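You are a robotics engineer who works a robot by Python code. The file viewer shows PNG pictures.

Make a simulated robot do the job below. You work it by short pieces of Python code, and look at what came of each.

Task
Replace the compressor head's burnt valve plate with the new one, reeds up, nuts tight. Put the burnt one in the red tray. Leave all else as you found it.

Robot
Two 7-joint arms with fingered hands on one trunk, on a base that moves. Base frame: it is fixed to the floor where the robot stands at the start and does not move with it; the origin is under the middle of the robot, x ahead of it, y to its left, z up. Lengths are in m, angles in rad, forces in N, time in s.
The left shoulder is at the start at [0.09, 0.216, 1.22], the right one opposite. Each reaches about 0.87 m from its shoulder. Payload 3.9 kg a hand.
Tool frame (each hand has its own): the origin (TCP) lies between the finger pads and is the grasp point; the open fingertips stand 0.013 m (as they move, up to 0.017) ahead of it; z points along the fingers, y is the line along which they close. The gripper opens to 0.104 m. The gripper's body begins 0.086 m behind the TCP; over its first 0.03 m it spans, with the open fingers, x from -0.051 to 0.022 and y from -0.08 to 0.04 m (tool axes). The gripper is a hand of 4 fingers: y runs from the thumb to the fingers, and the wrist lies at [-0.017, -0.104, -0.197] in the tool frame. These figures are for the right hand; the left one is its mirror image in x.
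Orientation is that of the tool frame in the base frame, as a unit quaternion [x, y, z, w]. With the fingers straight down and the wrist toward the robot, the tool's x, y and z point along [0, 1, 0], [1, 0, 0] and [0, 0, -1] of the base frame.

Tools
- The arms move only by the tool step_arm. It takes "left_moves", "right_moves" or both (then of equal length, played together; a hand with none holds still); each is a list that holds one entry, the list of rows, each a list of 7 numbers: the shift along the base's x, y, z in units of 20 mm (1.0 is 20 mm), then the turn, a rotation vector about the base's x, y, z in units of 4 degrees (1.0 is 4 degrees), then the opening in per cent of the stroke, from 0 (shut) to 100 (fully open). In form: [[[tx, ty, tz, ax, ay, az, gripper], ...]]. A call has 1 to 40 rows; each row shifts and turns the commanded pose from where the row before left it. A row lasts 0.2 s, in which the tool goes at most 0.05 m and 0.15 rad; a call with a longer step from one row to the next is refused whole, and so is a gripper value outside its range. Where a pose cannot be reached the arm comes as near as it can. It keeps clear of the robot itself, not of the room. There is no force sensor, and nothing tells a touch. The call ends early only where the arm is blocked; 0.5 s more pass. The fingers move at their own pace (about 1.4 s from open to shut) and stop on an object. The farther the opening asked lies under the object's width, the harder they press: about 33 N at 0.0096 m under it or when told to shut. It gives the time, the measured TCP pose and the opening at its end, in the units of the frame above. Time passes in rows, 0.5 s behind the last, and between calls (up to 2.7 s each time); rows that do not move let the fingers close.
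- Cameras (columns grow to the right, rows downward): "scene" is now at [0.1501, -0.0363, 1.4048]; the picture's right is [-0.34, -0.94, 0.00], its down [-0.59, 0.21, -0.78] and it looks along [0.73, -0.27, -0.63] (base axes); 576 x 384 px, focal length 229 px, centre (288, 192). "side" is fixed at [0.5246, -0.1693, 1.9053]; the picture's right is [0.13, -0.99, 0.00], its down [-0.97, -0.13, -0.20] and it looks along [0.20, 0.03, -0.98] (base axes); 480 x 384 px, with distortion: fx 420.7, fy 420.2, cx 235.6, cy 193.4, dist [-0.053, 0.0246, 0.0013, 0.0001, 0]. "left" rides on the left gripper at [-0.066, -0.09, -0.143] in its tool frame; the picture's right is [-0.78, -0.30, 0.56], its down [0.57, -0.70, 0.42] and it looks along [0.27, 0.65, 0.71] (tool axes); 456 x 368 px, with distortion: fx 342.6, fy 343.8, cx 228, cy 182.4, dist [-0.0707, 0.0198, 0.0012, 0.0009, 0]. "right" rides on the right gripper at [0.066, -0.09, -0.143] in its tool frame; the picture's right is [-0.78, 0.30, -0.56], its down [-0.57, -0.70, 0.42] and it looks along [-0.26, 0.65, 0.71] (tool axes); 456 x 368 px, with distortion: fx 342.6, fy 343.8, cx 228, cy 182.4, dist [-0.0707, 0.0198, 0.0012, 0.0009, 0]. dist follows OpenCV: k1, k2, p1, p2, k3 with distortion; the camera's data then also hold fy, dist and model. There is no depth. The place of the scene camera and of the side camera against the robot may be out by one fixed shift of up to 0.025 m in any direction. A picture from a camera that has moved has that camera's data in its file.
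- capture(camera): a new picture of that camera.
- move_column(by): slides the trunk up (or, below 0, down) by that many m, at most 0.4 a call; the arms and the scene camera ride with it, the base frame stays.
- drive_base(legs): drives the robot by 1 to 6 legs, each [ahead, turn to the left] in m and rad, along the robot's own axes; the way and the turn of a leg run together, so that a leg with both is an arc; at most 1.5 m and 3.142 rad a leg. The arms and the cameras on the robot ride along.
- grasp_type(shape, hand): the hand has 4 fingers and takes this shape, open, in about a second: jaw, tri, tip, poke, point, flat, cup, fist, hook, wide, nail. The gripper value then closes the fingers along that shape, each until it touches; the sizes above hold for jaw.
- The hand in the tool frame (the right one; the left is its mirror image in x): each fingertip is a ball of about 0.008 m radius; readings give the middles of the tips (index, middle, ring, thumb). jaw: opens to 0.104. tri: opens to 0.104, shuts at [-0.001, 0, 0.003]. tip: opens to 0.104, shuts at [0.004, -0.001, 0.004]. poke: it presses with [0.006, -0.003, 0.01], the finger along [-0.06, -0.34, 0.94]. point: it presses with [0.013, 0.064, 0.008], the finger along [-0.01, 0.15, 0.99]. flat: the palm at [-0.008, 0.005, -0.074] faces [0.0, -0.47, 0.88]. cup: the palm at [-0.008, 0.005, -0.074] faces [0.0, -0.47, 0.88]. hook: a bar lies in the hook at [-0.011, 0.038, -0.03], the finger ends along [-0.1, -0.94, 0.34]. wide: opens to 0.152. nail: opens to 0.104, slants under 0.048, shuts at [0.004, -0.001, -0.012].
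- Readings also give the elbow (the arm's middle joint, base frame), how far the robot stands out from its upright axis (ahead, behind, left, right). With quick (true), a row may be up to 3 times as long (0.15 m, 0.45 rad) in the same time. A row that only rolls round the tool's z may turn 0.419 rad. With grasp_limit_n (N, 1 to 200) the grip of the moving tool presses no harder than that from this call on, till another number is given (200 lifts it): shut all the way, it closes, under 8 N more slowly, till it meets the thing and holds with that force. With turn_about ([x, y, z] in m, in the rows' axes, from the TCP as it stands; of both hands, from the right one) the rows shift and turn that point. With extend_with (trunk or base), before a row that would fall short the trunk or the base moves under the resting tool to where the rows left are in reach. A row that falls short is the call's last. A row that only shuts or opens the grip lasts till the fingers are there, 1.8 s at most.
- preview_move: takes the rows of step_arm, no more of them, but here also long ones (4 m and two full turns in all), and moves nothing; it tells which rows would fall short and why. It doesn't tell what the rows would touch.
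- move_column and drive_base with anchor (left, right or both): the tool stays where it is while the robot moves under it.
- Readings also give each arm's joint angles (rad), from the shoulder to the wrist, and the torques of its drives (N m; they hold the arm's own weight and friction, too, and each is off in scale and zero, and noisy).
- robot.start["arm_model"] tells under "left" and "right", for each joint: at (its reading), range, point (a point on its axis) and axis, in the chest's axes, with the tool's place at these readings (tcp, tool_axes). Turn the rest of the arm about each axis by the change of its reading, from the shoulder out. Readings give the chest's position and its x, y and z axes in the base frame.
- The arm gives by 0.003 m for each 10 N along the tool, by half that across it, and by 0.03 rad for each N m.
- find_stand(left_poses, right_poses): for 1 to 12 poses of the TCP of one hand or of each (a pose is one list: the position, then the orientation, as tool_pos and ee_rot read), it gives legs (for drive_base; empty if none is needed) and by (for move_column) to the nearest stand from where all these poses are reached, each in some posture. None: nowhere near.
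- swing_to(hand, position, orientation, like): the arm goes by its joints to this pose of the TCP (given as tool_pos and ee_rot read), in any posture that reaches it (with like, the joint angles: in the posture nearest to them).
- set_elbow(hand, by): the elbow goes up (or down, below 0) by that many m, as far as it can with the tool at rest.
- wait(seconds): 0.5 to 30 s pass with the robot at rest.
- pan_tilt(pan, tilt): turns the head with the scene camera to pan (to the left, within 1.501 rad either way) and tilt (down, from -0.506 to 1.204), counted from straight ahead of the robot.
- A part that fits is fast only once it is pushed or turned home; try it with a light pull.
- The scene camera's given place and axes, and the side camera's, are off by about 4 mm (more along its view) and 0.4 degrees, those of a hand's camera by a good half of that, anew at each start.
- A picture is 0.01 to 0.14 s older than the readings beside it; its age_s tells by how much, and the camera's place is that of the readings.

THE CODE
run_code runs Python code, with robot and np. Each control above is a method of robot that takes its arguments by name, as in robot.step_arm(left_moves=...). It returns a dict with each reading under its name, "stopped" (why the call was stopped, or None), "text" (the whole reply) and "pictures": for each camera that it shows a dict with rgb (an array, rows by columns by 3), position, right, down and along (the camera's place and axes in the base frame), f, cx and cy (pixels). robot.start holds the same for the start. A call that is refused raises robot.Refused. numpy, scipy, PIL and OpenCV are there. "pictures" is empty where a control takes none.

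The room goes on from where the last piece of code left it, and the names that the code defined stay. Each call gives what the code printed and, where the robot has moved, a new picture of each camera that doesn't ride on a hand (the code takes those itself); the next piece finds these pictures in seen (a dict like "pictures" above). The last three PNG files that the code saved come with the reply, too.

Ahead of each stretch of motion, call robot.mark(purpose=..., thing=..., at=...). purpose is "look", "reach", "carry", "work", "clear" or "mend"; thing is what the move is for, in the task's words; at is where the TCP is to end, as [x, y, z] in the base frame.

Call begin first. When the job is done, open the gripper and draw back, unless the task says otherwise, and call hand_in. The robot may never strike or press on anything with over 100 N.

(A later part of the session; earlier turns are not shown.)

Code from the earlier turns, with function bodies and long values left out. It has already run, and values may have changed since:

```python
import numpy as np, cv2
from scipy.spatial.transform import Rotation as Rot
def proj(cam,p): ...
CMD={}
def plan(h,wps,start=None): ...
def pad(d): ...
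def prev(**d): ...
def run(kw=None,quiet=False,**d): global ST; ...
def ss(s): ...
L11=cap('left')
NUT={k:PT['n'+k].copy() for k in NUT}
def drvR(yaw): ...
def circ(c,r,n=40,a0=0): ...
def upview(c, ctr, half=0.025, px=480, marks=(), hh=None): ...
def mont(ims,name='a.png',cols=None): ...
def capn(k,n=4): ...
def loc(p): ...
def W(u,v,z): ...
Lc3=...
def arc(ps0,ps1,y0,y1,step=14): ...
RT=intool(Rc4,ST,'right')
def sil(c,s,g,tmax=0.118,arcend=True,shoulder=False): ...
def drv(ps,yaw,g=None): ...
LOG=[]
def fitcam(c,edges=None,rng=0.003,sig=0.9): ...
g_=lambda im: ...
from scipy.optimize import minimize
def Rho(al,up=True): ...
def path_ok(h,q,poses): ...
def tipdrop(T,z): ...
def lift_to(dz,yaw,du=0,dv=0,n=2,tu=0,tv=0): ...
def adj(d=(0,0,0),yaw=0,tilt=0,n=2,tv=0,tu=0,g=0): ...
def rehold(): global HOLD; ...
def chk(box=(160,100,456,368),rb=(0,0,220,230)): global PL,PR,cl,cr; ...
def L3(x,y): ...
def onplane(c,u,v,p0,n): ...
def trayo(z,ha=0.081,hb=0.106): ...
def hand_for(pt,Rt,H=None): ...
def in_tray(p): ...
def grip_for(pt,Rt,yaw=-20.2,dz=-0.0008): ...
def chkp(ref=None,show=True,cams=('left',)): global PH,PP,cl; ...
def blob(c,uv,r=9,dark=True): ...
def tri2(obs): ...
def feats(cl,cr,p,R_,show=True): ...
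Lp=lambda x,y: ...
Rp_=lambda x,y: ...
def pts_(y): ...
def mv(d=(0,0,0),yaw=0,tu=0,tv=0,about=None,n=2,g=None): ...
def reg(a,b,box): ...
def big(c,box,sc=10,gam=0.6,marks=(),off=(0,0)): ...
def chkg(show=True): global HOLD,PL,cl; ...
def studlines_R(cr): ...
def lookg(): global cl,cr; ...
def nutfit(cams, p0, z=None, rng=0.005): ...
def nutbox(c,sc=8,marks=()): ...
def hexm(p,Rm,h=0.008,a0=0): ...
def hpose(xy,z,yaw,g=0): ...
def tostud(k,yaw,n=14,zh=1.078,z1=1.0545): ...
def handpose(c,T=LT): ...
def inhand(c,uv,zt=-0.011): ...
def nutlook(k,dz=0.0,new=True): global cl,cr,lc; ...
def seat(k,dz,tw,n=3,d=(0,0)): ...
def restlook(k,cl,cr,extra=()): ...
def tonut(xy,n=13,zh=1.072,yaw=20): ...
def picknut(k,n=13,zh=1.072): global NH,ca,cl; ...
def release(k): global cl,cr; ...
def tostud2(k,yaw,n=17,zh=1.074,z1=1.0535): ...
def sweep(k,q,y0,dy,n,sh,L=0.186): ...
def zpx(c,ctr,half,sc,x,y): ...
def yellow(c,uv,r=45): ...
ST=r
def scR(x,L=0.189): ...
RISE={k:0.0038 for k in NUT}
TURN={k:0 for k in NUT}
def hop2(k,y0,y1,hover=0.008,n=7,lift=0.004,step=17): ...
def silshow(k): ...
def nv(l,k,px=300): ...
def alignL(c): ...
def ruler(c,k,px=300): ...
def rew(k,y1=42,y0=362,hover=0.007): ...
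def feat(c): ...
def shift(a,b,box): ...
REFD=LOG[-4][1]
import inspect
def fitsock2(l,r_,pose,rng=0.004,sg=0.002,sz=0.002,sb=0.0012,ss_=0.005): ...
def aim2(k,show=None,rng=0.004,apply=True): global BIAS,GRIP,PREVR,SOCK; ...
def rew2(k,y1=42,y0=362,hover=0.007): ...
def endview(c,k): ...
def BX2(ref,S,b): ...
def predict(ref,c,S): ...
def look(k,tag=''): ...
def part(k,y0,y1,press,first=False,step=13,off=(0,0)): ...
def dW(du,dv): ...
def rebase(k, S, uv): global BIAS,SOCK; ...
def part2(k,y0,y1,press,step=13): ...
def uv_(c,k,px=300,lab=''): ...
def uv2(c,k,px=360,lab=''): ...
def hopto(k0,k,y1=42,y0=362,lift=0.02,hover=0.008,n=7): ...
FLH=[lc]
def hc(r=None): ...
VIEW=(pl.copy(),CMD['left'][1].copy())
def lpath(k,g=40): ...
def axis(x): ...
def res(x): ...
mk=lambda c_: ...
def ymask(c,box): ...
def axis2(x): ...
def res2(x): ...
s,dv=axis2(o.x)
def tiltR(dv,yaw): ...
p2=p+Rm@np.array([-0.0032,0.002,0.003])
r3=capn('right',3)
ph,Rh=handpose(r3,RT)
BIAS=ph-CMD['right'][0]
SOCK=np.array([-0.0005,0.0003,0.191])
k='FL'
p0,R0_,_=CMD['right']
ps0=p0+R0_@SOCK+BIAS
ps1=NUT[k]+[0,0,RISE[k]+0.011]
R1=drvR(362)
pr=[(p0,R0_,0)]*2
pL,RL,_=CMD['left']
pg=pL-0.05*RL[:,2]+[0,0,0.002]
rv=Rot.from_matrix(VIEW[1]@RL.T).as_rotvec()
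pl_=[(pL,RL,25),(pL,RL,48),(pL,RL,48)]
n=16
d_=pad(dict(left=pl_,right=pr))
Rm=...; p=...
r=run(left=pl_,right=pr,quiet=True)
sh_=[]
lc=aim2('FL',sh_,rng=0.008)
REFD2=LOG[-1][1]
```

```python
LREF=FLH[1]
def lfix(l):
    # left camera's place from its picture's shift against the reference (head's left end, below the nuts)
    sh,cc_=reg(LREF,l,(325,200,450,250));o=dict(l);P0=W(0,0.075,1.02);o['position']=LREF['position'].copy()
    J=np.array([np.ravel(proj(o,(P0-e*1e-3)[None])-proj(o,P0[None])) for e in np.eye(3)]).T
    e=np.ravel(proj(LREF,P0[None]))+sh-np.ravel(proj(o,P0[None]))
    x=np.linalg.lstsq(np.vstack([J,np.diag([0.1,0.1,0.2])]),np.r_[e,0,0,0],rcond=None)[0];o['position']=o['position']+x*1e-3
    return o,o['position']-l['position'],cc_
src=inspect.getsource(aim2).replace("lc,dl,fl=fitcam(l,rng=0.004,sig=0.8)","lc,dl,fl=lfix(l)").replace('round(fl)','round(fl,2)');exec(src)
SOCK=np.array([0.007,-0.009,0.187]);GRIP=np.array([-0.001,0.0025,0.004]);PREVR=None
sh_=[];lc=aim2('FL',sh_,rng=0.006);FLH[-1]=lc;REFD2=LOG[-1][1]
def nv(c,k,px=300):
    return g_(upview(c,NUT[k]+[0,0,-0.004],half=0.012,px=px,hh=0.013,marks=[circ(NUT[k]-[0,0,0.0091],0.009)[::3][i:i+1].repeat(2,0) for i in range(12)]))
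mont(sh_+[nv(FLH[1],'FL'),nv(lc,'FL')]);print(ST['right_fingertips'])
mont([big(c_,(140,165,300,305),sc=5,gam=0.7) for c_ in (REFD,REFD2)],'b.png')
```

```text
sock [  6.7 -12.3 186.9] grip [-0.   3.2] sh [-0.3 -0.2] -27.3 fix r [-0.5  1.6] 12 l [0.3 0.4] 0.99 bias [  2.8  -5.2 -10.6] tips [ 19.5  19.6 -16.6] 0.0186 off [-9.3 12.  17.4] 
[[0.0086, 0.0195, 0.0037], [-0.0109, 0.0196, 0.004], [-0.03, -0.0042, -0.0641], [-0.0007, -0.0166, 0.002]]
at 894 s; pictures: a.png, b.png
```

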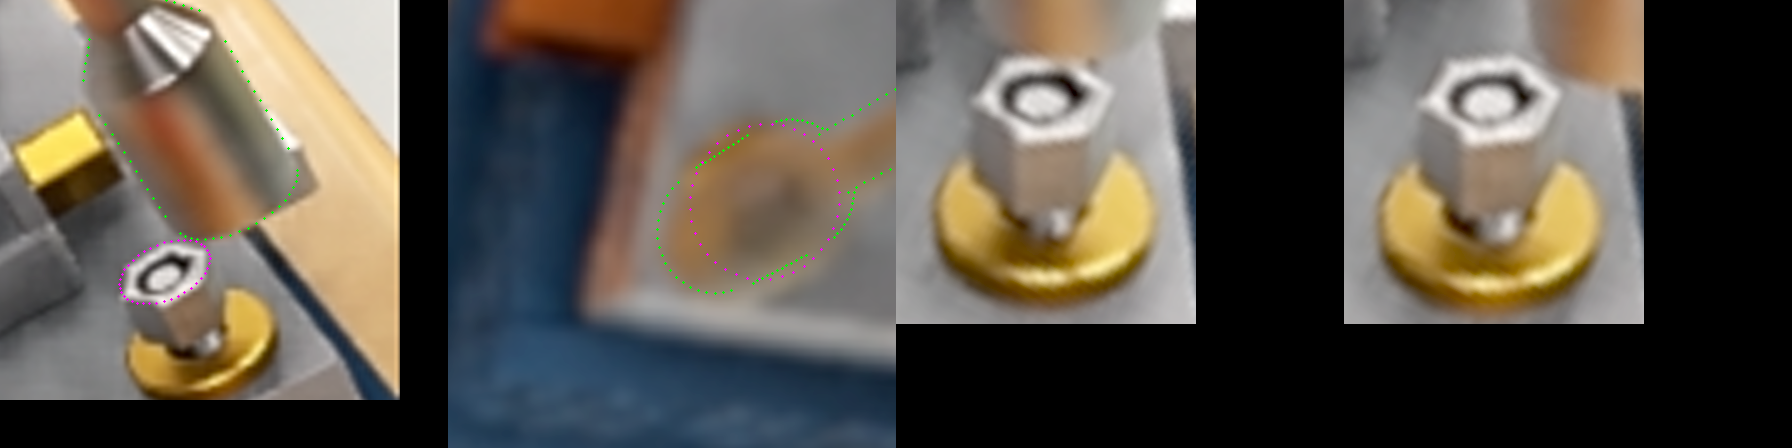

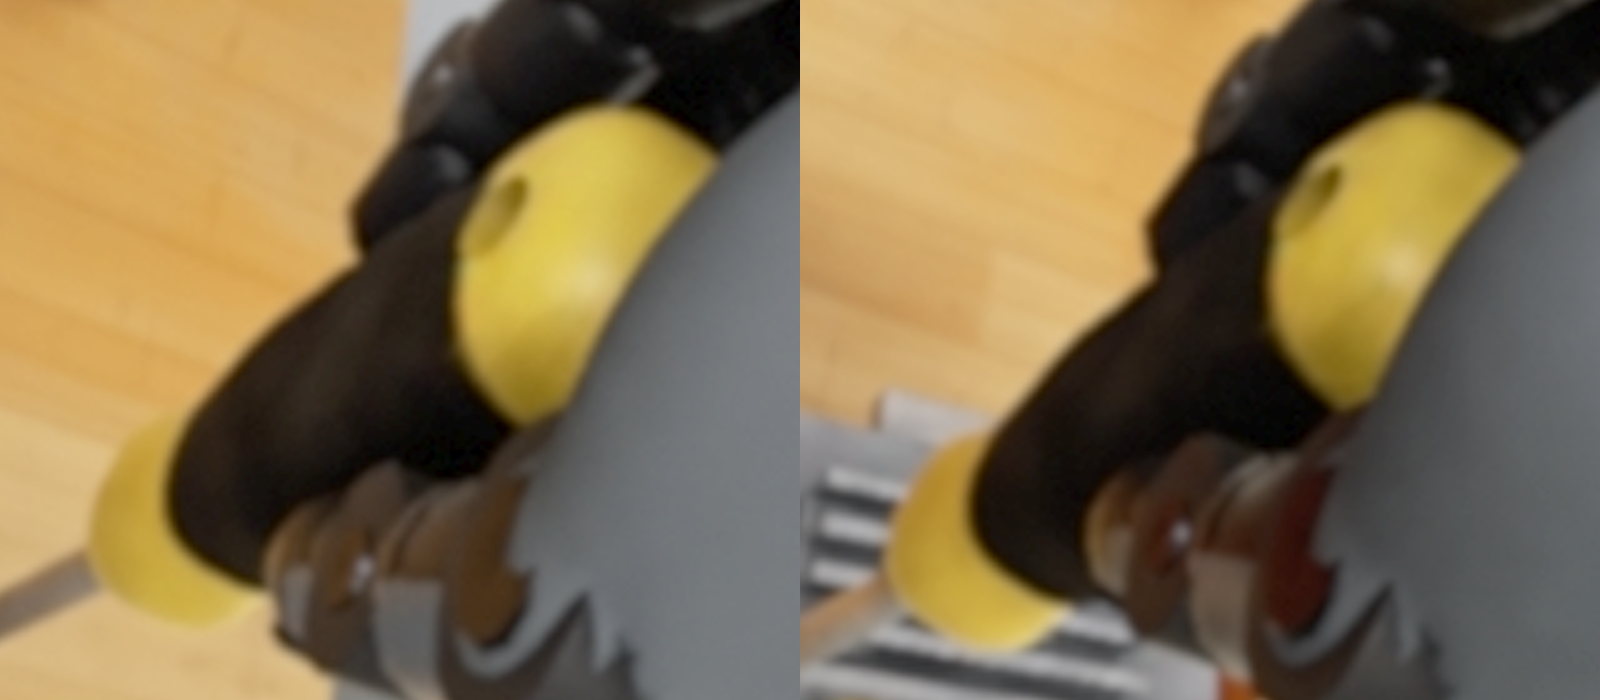

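```python
GRIP=np.array([-0.0008,0.0028,0.004])
def stroke2(k,y0=362,y1=42,press=0.003,step=13,n=None):
    top=NUT[k]+[0,0,RISE[k]];dz=max(0.001*(y1-y0)/360,-RISE[k])
    p,Rm,g=drv(top+[0,0,0.004],y0);e=np.linalg.norm((p+Rm@SOCK-CMD['right'][0]-CMD['right'][1]@SOCK)[:2])
    dn=plan('right',[dict(p=p,R=Rm,g=g,about=SOCK,n=n or (3 if e>0.008 else 2 if e>0.002 else 1),ease=False)])+[drv(top+[0,0,z],y0) for z in (0.001,-press)]
    r=run(right=dn+arc(top+[0,0,-press],top+[0,0,-press+dz],y0,y1,step),quiet=True)
    if r['stopped']: print(r['stopped'])
    RISE[k]+=dz;TURN[k]+=y1-y0
    return look(k,'end')
src=inspect.getsource(look).replace("lc,dl,fl=fitcam(l,rng=0.004,sig=0.8)","lc,dl,fl=lfix(l)");exec(src)
robot.mark(purpose='work',thing='front left nut',at=[float(x) for x in drv(NUT['FL'],42)[0]])
im,lc,rr=stroke2('FL');print(hc(),ST['right_fingertips']);mont(im)
```

```text
end socket by hand pose [1.2 1.7 4.3] fit 17 1 rot err [ 0.01 -0.38  0.59] tau [11.49, -0.94, 3.72, -1.99, 0.3, -0.38, 0.12] w 0.0187
(array([-0.0023,  0.0025]), np.float64(0.01915358751415998)) [[0.0079, 0.0187, 0.0043], [-0.0109, 0.0196, 0.004], [-0.03, -0.0042, -0.0641], [-0.0007, -0.0166, 0.002]]
at 900 s; pictures: scene, side, a.png
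```

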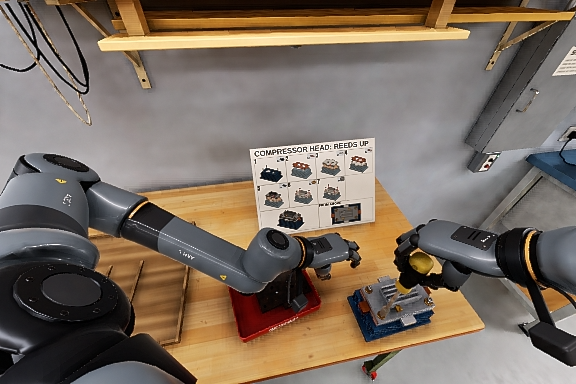

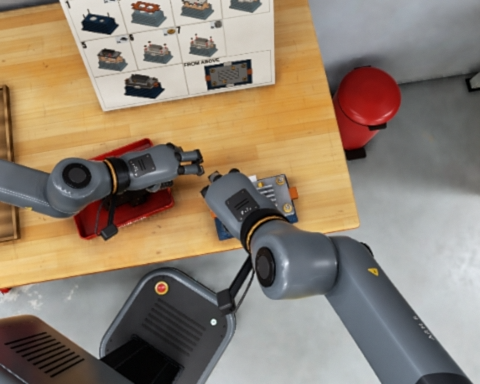

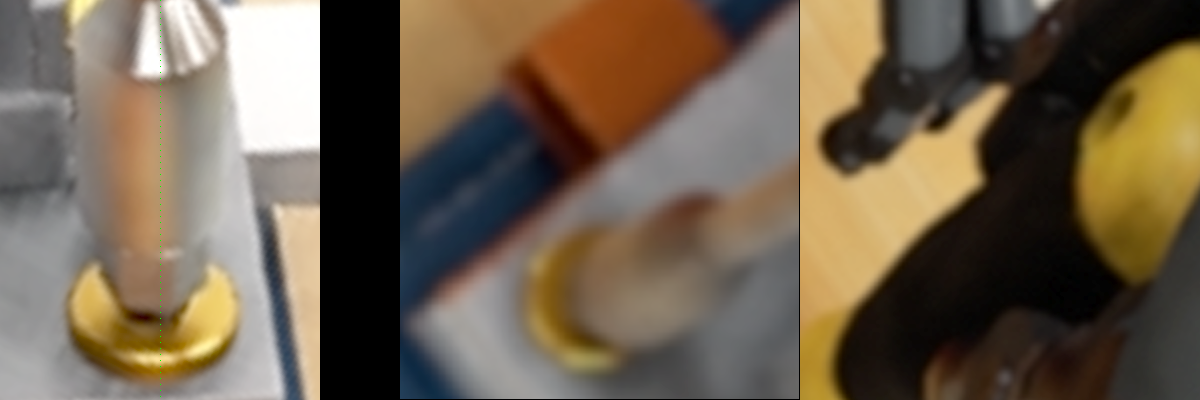

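```python
sh_=rew2('FL');lc=LOG[-1][0];FLH.append(lc);print(hc(),RISE)
mont(sh_+[nv(FLH[-2],'FL'),nv(lc,'FL')])
```

```text
sock [  6.4 -12.3 188.7] grip [-1.2  0.8] sh [0.5 0.5] -28.6 fix r [-1.  2.] 14 l [ 0.7 -0.5] 0.99 bias [ 3.9 -4.  -8.4] tips [ 18.7  19.6 -16.6] 0.0187 off [1.4 0.4 9.4]  cap/collar [array([-0. ,  1.5]), array([-0.7,  1.2])]
(array([-0.0023,  0.0025]), np.float64(0.01915358751415998)) {'FL': 0.002022222222222222, 'BL': 0.0038, 'BR': 0.0005, 'FR': 0.0038}
at 905 s; pictures: scene, side, a.png
```

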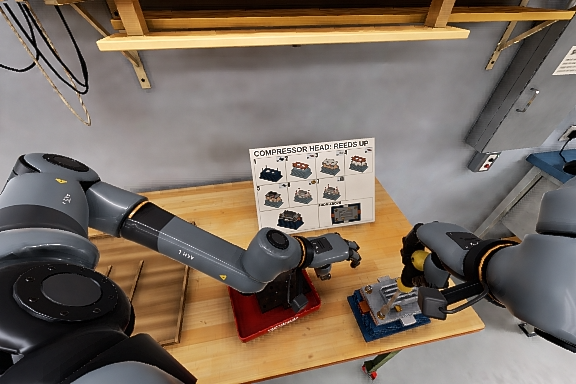

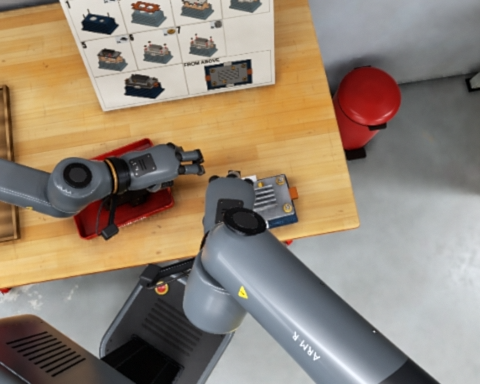

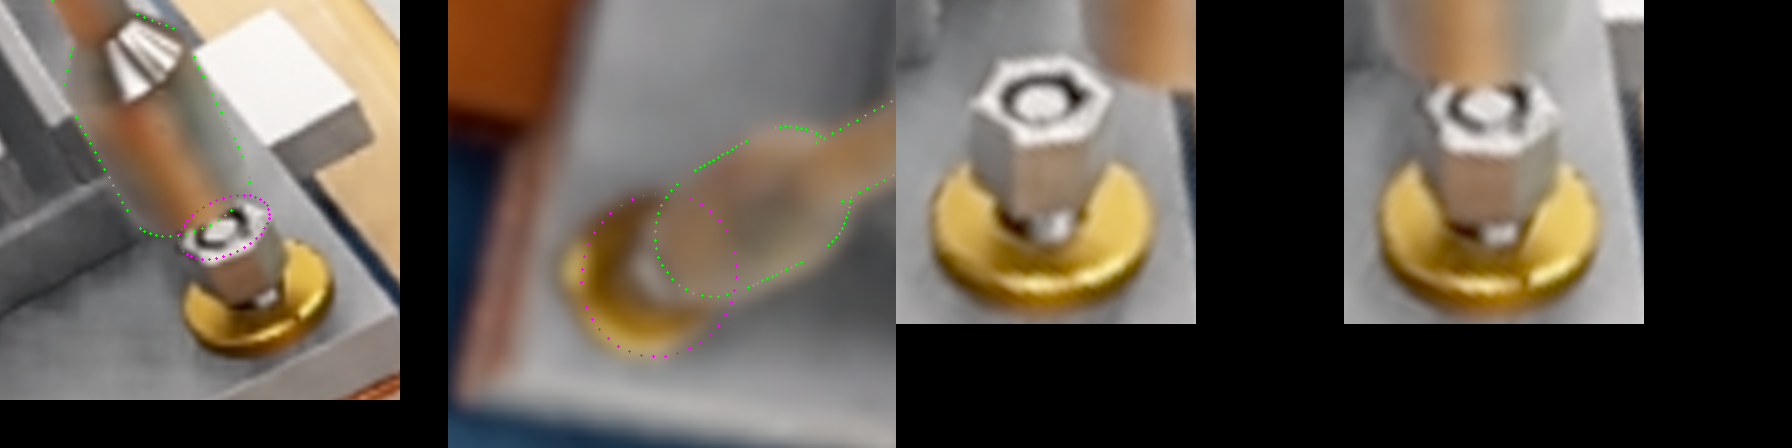

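```python
from scipy.ndimage import gaussian_filter,map_coordinates
def wfix(rc,k):
    a=rc['rgb'].astype(float);Y=gaussian_filter((a[...,0]+a[...,1])/2-a[...,2],0.7)/gaussian_filter(a.mean(2)+40,0.7)
    w=rc['position']-NUT[k];az=np.arctan2(w[1],w[0]);an=az+np.radians(np.linspace(-85,85,35));e=np.c_[np.cos(an),np.sin(an),0*an]
    P_=NUT[k]+[0,0,-0.0106]+e*0.0088
    def f(x):
        o=dict(rc);o['position']=rc['position']+np.r_[x*1e-3,0];i=proj(o,P_-e*0.0009)-0.5;u=proj(o,P_+e*0.0009)-0.5
        return -np.mean(map_coordinates(Y,i.T[::-1],order=1)-map_coordinates(Y,u.T[::-1],order=1))+0.001*x@x
    gs=np.arange(-3,3.1,0.5);b=min((f(np.array([a_,b_])),a_,b_) for a_ in gs for b_ in gs)
    o=minimize(f,np.array(b[1:]),method='Nelder-Mead',options=dict(initial_simplex=np.array(b[1:])+np.array([[0,0],[.3,0],[0,.3]]),xatol=0.03));return np.r_[o.x*1e-3,0],-o.fun
for lc_,rc_,S,f in LOG[-8:]:
    kk=min(NUT,key=lambda n:np.linalg.norm((handpose(rc_,RT)[0]-NUT[n])[:2]));print(kk,wfix(rc_,kk))
def aim2(k,show=None,rng=0.004,apply=True):
    global SOCK,GRIP,BIAS,PREVR
    l=capn('left',3);r_=capn('right',3);ph,Rh=handpose(r_,RT)
    rc,d,fc=fitcam(r_,rng=0.004);dw,fw=wfix(rc,k);dw=dw*(0.75 if fw>0.1 else 0);d=d+dw;rc['position']=rc['position']+dw;ph=ph+d;lc,dl,fl=lfix(l)
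    s,g,sh,f=fitsock2(lc,r_,(ph,Rh),rng=rng)
    w=ph+Rh@s-lc['position'];lat=np.array([w[1],-w[0],0]);lat/=np.linalg.norm(lat)
    ps=ph+Rh@s+0.6*lat*(sh@lat);ft=np.array(ST['right_fingertips'])*1e3
    # the left picture alone fixes the height, given the place along its view
    fw_=np.cross([0,0,1],lat);ps[2]+=-(sh@fw_)*w[2]/abs(w[:2]@fw_[:2])*np.sign(w[:2]@fw_[:2])
    if show is not None:
        rt=dict(RT);rt['rgb']=r_['rgb']
        for c,uv,n_ in ((lc,sil(lc,ph+Rh@s+sh,ph+Rh@g+sh)[0],proj(lc,circ(NUT[k]+[0,0,RISE[k]],0.0055))),(rt,sil(rt,s,g,0.085,shoulder=True)[0],proj(rc,circ(NUT[k]-[0,0,0.0106],0.0088)))):
            sz=56 if c is rt or k in('BR','FR') else 80;sc_=448//sz
            u,v=uv[72:92].mean(0).astype(int);x0=int(np.clip(u-sz//2,0,456-sz));y0=int(np.clip(v-sz//2-3,0,368-sz));im=big(c,(x0,y0,x0+sz,y0+sz),sc=sc_,gam=0.8)
            for q in uv: cv2.circle(im,(int((q[0]-x0)*sc_),int((q[1]-y0)*sc_)),1,(0,255,0),-1)
            for q in n_: cv2.circle(im,(int((q[0]-x0)*sc_),int((q[1]-y0)*sc_)),1,(255,0,255),-1)
            show.append(im)
    B=ps-CMD['right'][0]-CMD['right'][1]@s
    print('sock',np.round(s*1e3,1),'grip',np.round(g[:2]*1e3,1),'sh',np.round(sh[:2]*1e3,1),round(f,1),'fix r',np.round(d[:2]*1e3,1),round(fc),np.round(dw[:2]*1e3,1),round(fw,2),'l',np.round(dl*1e3,1),round(fl,2),'bias',np.round(B*1e3,1),'tips',ft[[0,1,3],1],ST['right_width'],'off',np.round((loc(ps)-loc(NUT[k]))*1e3,1))
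    if apply: SOCK=s;GRIP=np.r_[0.5*GRIP[:2]+0.25*g[:2]+0.25*hc()[0],GRIP[2]];BIAS=B;PREVR=r_
    LOG.append((lc,rc,SOCK.copy(),f));return lc
sh_=[];lc=aim2('FL',sh_);mont(sh_)
```

```text
BR (array([-0.0004,  0.0008,  0.    ]), np.float64(0.25102670709637237))
BR (array([-0.0002,  0.0018,  0.    ]), np.float64(0.2538430412926928))
FL (array([0.0002, 0.0002, 0.    ]), np.float64(0.3102364084498977))
FL (array([-0.0001,  0.0005,  0.    ]), np.float64(0.27145315022583516))
FL (array([-0.0001,  0.0005,  0.    ]), np.float64(0.2737446311781212))
FL (array([ 0.0029, -0.0016,  0.    ]), np.float64(0.12650768516799737))
FL (array([ 0.003 , -0.0015,  0.    ]), np.float64(0.12560031369770666))
FL (array([ 0.0005, -0.0011,  0.    ]), np.float64(0.30782549335948034))
sock [  5.8 -11.6 190.3] grip [-1.2  1. ] sh [0.2 0.2] -29.1 fix r [-0.6  1.2] 14 [ 0.3 -0.8] 0.31 l [ 0.7 -0.5 -0.9] 0.99 bias [ 4.  -4.9 -8.5] tips [ 18.7  19.6 -16.6] 0.0187 off [ 1.8 -1.3  7.8]
at 905 s; pictures: a.png
```

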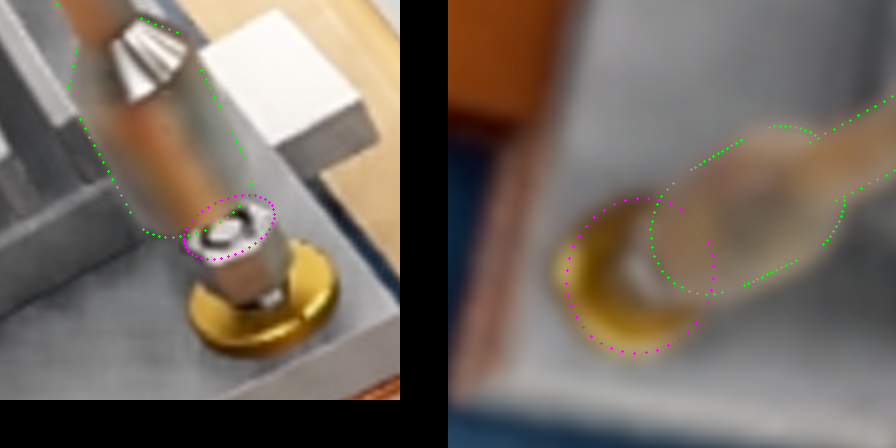

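```python
exec(inspect.getsource(aim2).replace('fw>0.1 ','fw>0.18 '))
im,lc,rr=stroke2('FL')
sh_=rew2('FL');lc=LOG[-1][0];FLH.append(lc);print(hc(),RISE)
mont(im,'b.png');mont(sh_+[nv(FLH[-2],'FL'),nv(lc,'FL')])
```

```text
end socket by hand pose [-0.7  1.2  0.8] fit 18 1 rot err [-0.09 -0.4   0.09] tau [12.09, -0.04, 5.1, -2.85, 0.59, -0.76, 0.05] w 0.0194
sock [  1.3  -8.2 188.5] grip [-1.1  1.8] sh [-0.1 -0.8] -26.3 fix r [-1.  -0.5] 13 [ 0.2 -0.7] 0.31 l [ 0.4 -0.3 -0.2] 0.99 bias [ 2.6 -5.9 -7.3] tips [ 17.3  17.5 -17. ] 0.0194 off [-0.1 -5.8 11.5]
(array([-0.0018,  0.0016]), np.float64(0.018619358076459494)) {'FL': 0.0011333333333333332, 'BL': 0.0038, 'BR': 0.0005, 'FR': 0.0038}
at 917 s; pictures: scene, side, b.png, a.png
```

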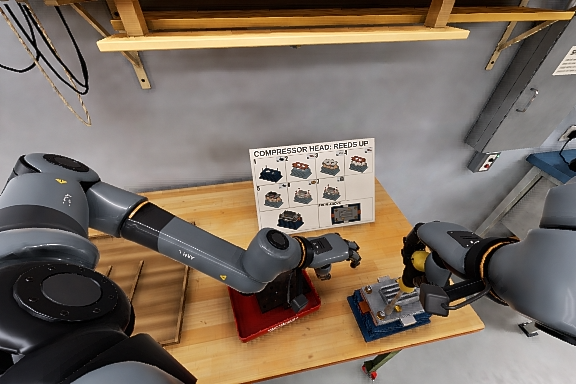

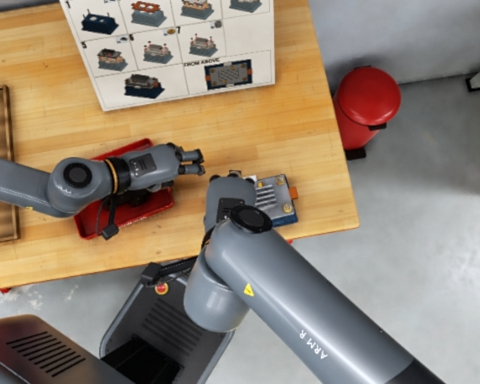

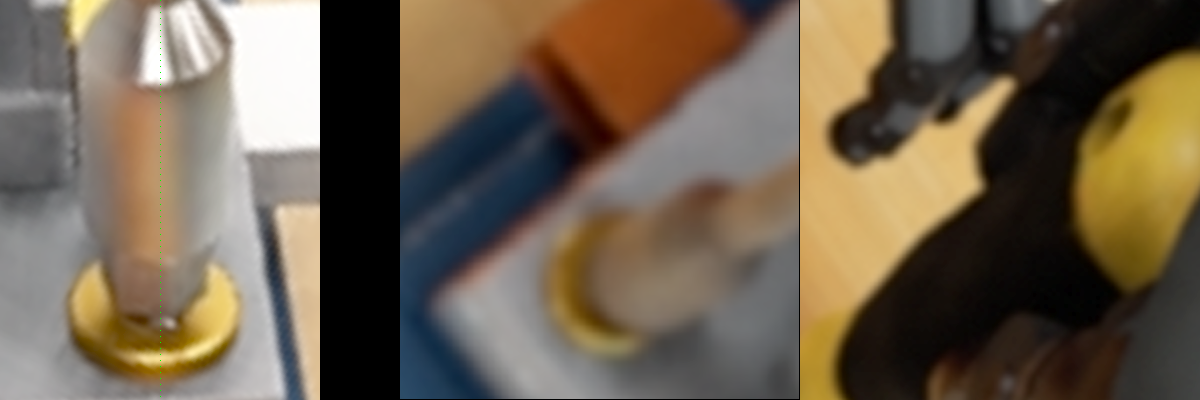

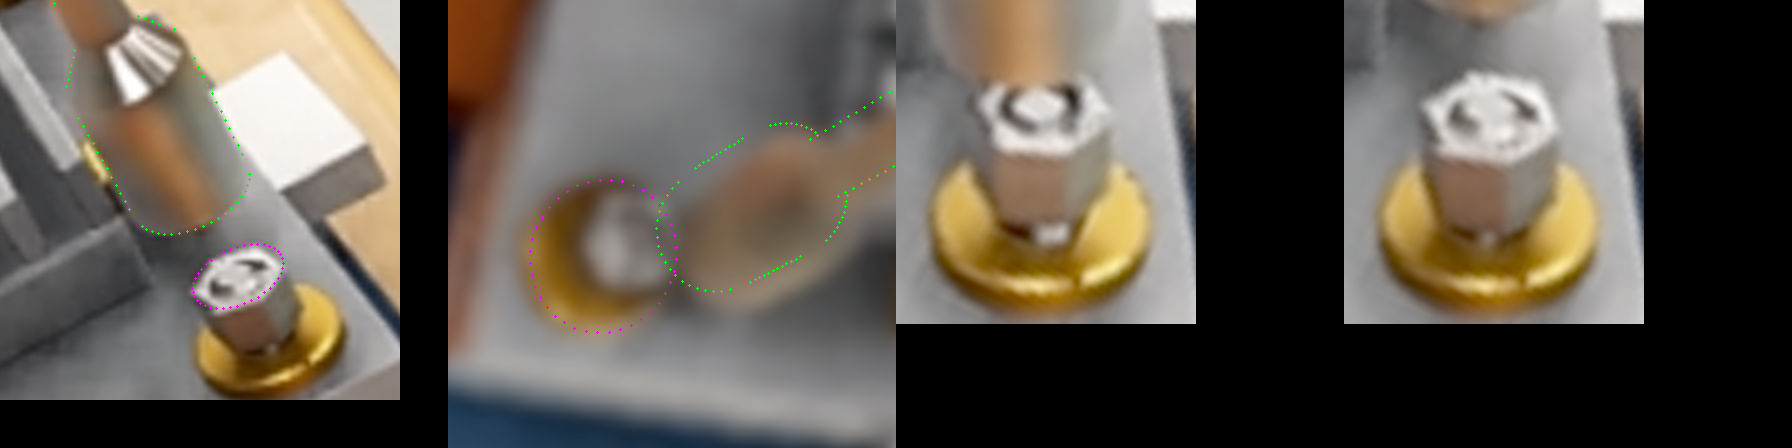

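```python
SOCK=np.array([-0.001,-0.009,0.1895]);sh_=[];lc=aim2('FL',sh_,rng=0.003);mont(sh_+[big(LOG[-1][1],(140,165,300,305),sc=3,gam=0.7)]);print(ST['right_fingertips'])
```

```text
sock [ -1.8  -7.7 190.1] grip [-1.7  1.7] sh [-0.2  0.2] -29.0 fix r [-1.  -0.5] 13 [ 0.2 -0.7] 0.31 l [ 0.4 -0.3 -0.2] 0.99 bias [ 2.7 -5.9 -8. ] tips [ 17.3  17.5 -17. ] 0.0194 off [-0.4 -9.1  9.4]
[[0.0082, 0.0173, 0.0043], [-0.0114, 0.0175, 0.0023], [-0.03, -0.0042, -0.0641], [-0.0004, -0.017, 0.0027]]
at 917 s; pictures: a.png
```

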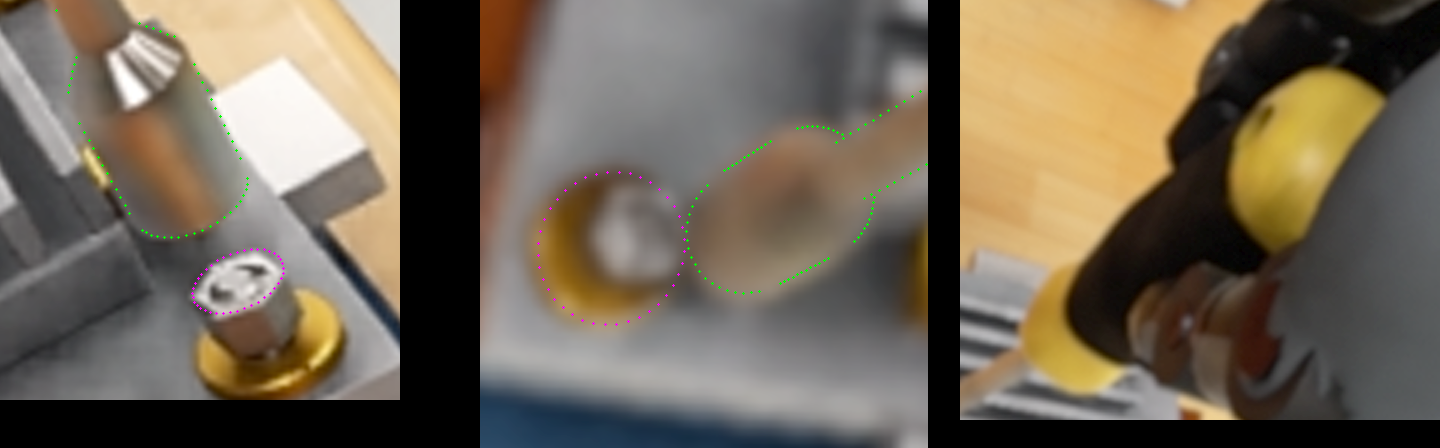

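```python
exec(inspect.getsource(fitsock2).replace('ss_=0.005','ss_=0.012').replace('[:3]\n','[:5]\n'))
def rew2(k,y1=42,y0=362,hover=0.007):
    top=NUT[k]+[0,0,RISE[k]]
    pr=[drv(top+[0,0,z],y1) for z in (0.002,0.007)]+arc(top+[0,0,hover],top+[0,0,hover],y1,y0,18)
    r=run(right=pr,quiet=True)
    if r['stopped']: print(r['stopped'])
    sh_=[];lc=aim2(k,show=sh_,rng=0.009);return sh_
im,lc,rr=stroke2('FL');print(hc(),ST['right_fingertips']);mont(im,'b.png')
```

```text
end socket by hand pose [2.7 0.3 0.7] fit 17 1 rot err [ 0.09 -0.42  0.56] tau [11.76, -0.3, 4.8, -2.77, 0.49, -0.56, 0.14] w 0.0188
(array([-0.0019,  0.0016]), np.float64(0.01868015011722599)) [[0.0082, 0.0173, 0.0043], [-0.0111, 0.0179, 0.0028], [-0.03, -0.0042, -0.0641], [-0.0004, -0.017, 0.0027]]
at 923 s; pictures: scene, side, b.png
```

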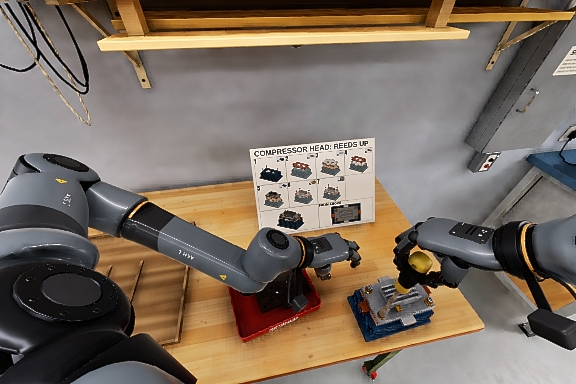

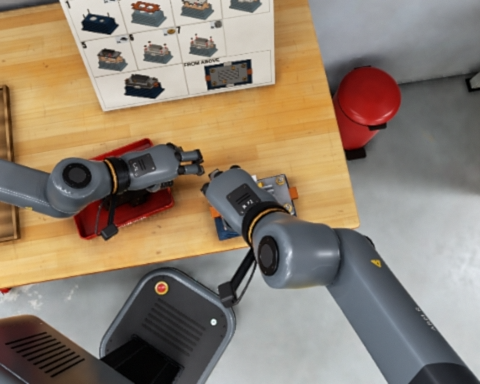

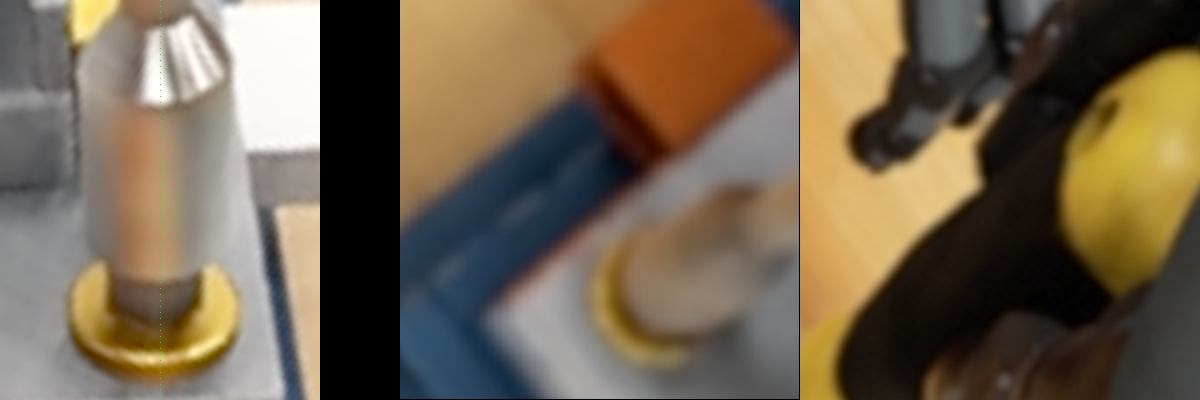

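```python
sh_=rew2('FL');lc=LOG[-1][0];FLH.append(lc);print(hc(),RISE)
mont(sh_+[nv(FLH[-2],'FL'),nv(lc,'FL')]);mont([nv(c_,'FL',px=310) for c_ in FLH]+[nv(fitcam(L11,rng=0.004,sig=0.8)[0],'BL',px=310),nv(fitcam(Lc3,rng=0.004,sig=0.8)[0],'BL',px=310),nv(lc,'BL',px=310)],'b.png',cols=6)
```

```text
sock [ -4.5  -2.  191.9] grip [-1.9  1.4] sh [-0.1  0.4] -28.9 fix r [-0.4  1.7] 13 [ 0.4 -0.5] 0.31 l [ 1.3  0.8 -0.9] 0.98 bias [ 3.9 -7.2 -6.4] tips [ 17.3  17.9 -17. ] 0.0183 off [ 5.3 -6.   7.3]
(array([-0.0019,  0.0016]), np.float64(0.01868015011722599)) {'FL': 0.00024444444444444427, 'BL': 0.0038, 'BR': 0.0005, 'FR': 0.0038}
at 928 s; pictures: scene, side, a.png, b.png
```

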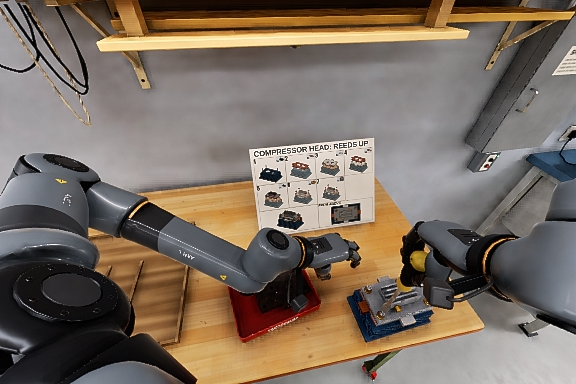

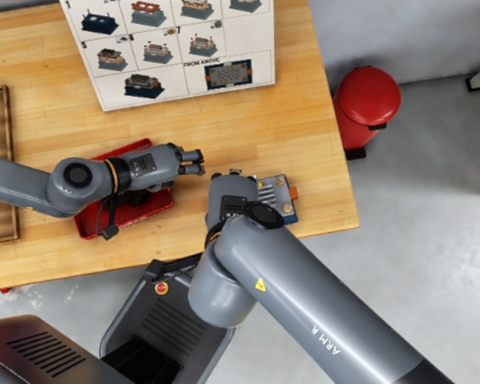

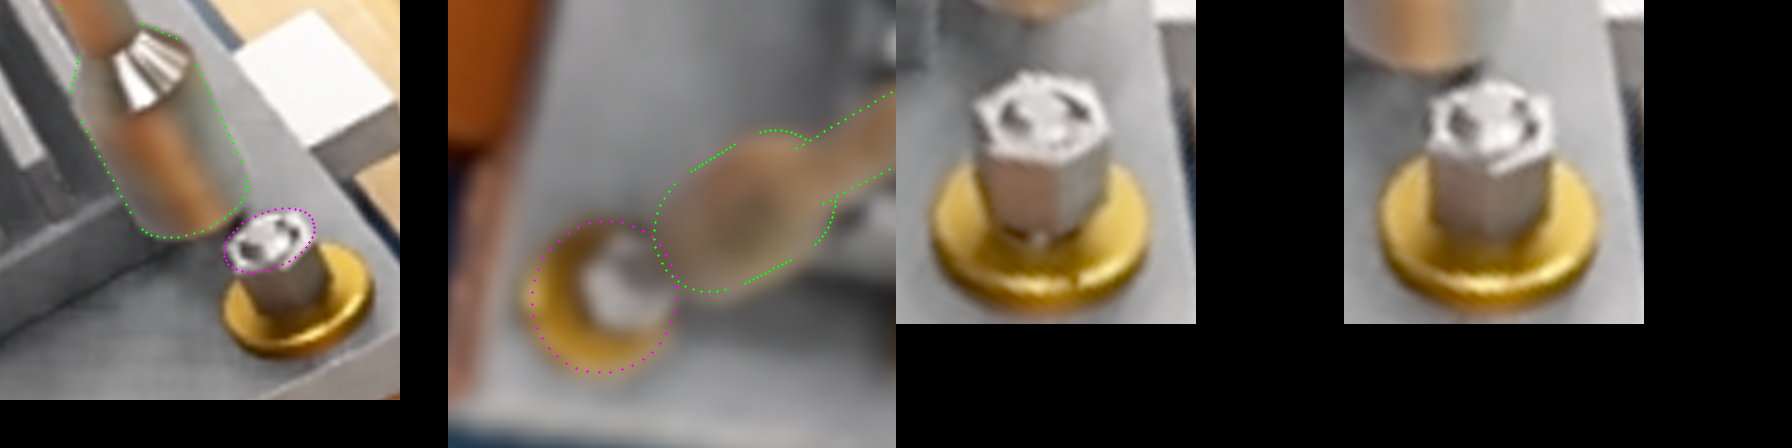

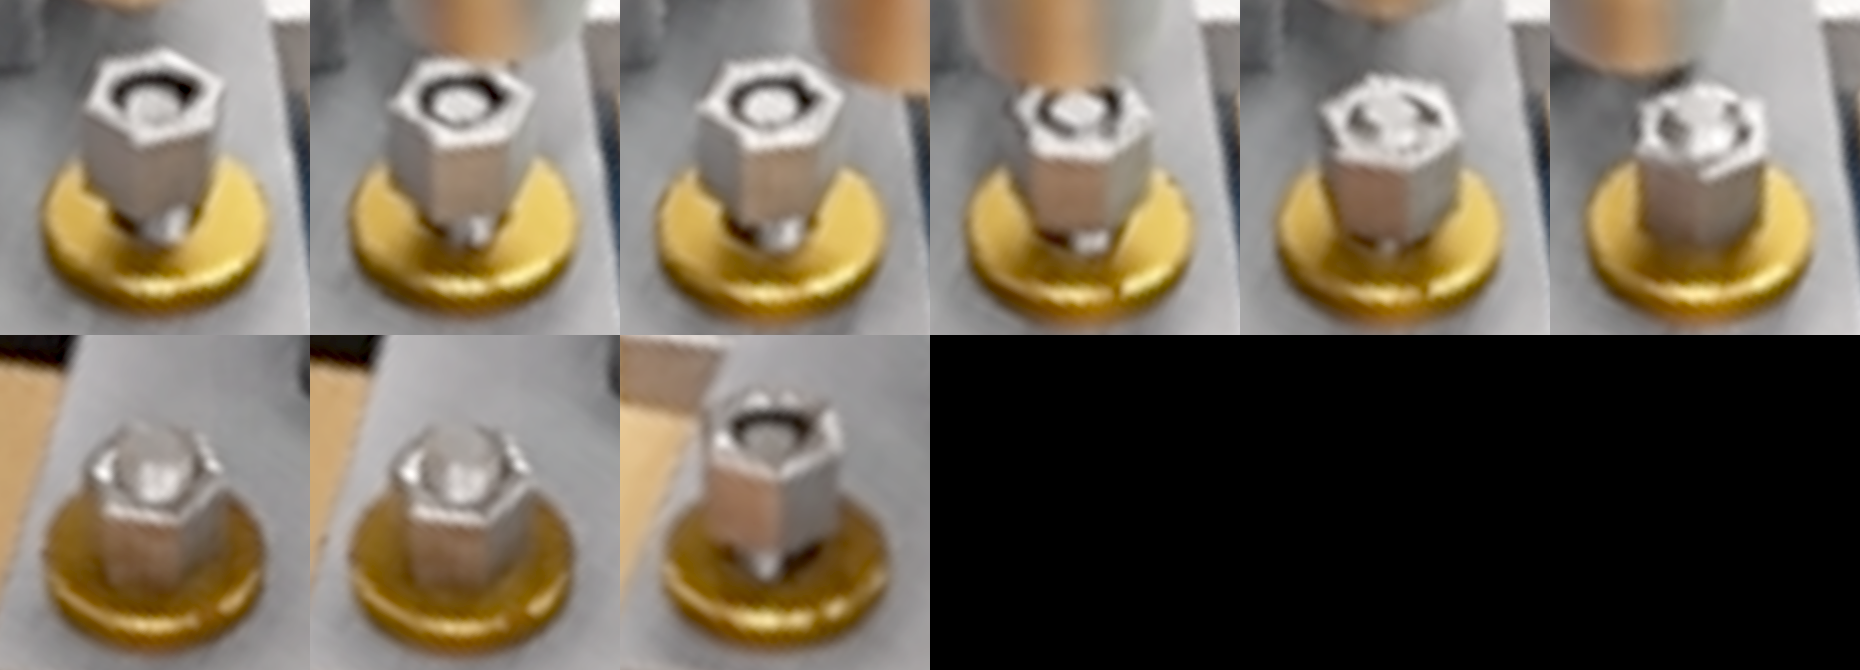

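```python
def snug(k,y0=362,parts=(202,122,42),press=0.003,step=11,lim=0.25):
    top=NUT[k]+[0,0,RISE[k]];p,Rm,g=drv(top+[0,0,0.004],y0);e=np.linalg.norm((p+Rm@SOCK-CMD['right'][0]-CMD['right'][1]@SOCK)[:2])
    dn=plan('right',[dict(p=p,R=Rm,g=g,about=SOCK,n=(3 if e>0.008 else 2 if e>0.002 else 1),ease=False)])+[drv(top+[0,0,z],y0) for z in (0.001,-press)]
    out=[];y=y0
    for y1 in parts:
        t0=NUT[k]+[0,0,RISE[k]-press];RISE[k]=max(0,RISE[k]+0.001*(y1-y)/360);t1=NUT[k]+[0,0,RISE[k]-press]
        r=run(right=dn+arc(t0,t1,y,y1,step),quiet=True);dn=[];TURN[k]+=y1-y;y=y1
        im,lc,rr=look(k,str(y1));out.append(im);print('    ',np.round(hc()[0]*1e3,1),np.round(np.array(r['right_fingertips'])[[0,1,3],1]*1e3,1),r['stopped'])
        if r['stopped'] or abs(r['right_joint torques'][6]-0.09)>lim: break
    return out,y
RISE['FL']=0.0005
out,y=snug('FL');print(y);mont([i for o_ in out for i in o_],cols=3)
```

```text
202 socket by hand pose [-0.7  4.2 -0.3] fit 19 1 rot err [-0.17 -0.07  0.66] tau [15.63, 5.99, 4.63, -3.01, 0.61, -0.19, -0.03] w 0.0186
     [-1.2  1.9] [ 18.3  17.9 -17. ] None
122 socket by hand pose [ 1.9  4.9 -1.2] fit 14 1 rot err [ 0.17 -0.21  0.55] tau [15.63, 3.92, 4.72, -2.59, 0.39, -0.11, 0.04] w 0.0186
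     [-1.2  2.3] [ 18.3  17.9 -16.1] None
42 socket by hand pose [ 1.7  3.  -1. ] fit 17 1 rot err [ 0.06 -0.38  0.59] tau [11.76, -0.42, 4.54, -2.54, 0.52, 0.0, 0.03] w 0.0189
     [-2.5  1.9] [ 16.4  17.9 -16.1] None
42
at 938 s; pictures: scene, side, a.png
```

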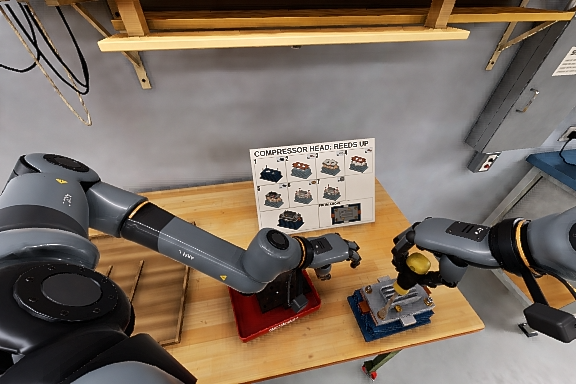

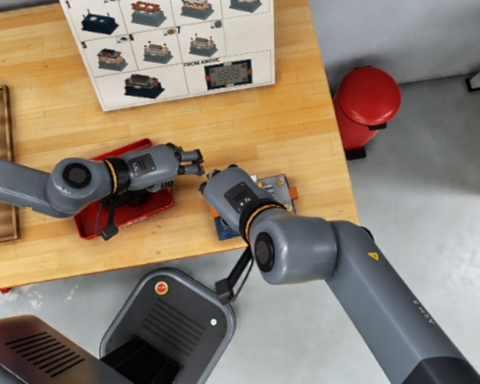

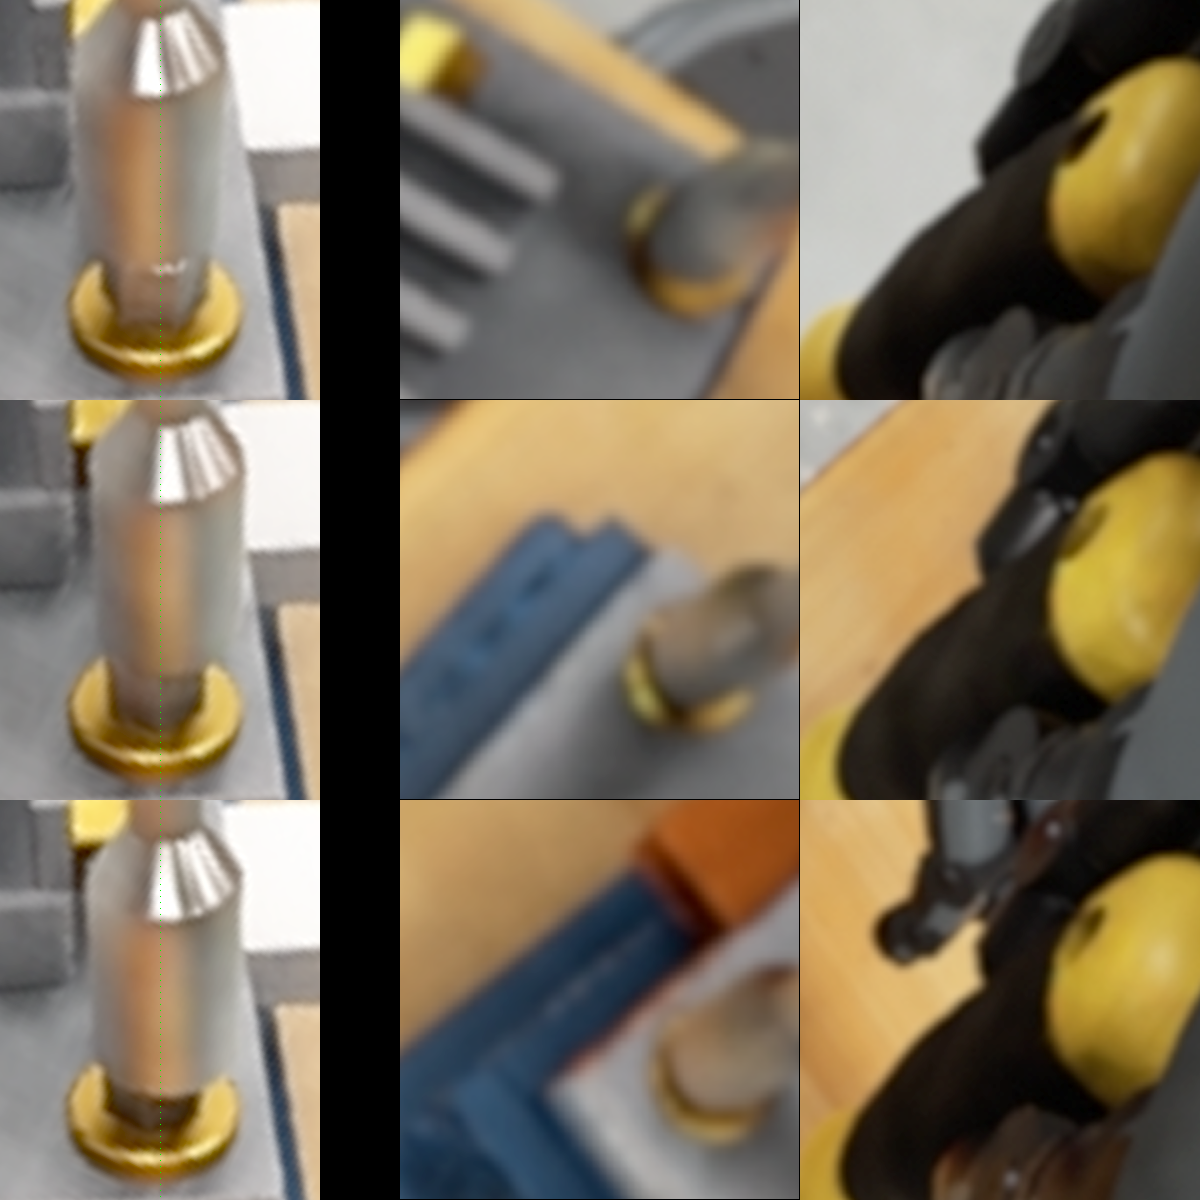

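```python
sh_=rew2('FL');lc=LOG[-1][0];FLH.append(lc);print(hc(),RISE)
mont(sh_+[nv(FLH[-2],'FL'),nv(lc,'FL')]);mont([nv(c_,'FL',px=460) for c_ in FLH[-3:]]+[nv(fitcam(L11,rng=0.004,sig=0.8)[0],'BL',px=460)],'b.png')
```

```text
sock [ -3.2  -6.9 192. ] grip [-1.7  1.7] sh [0.1 0.1] -28.3 fix r [-0.3  1.1] 13 [ 0.6 -0.7] 0.2 l [ 1.  -1.  -0.8] 0.99 bias [ 3.5 -7.  -7.1] tips [ 16.4  17.9 -16.1] 0.019 off [-4.6  3.2  6.2]
(array([-0.0025,  0.002 ]), np.float64(0.01810222318854612)) {'FL': 0, 'BL': 0.0038, 'BR': 0.0005, 'FR': 0.0038}
at 943 s; pictures: scene, side, a.png, b.png
```

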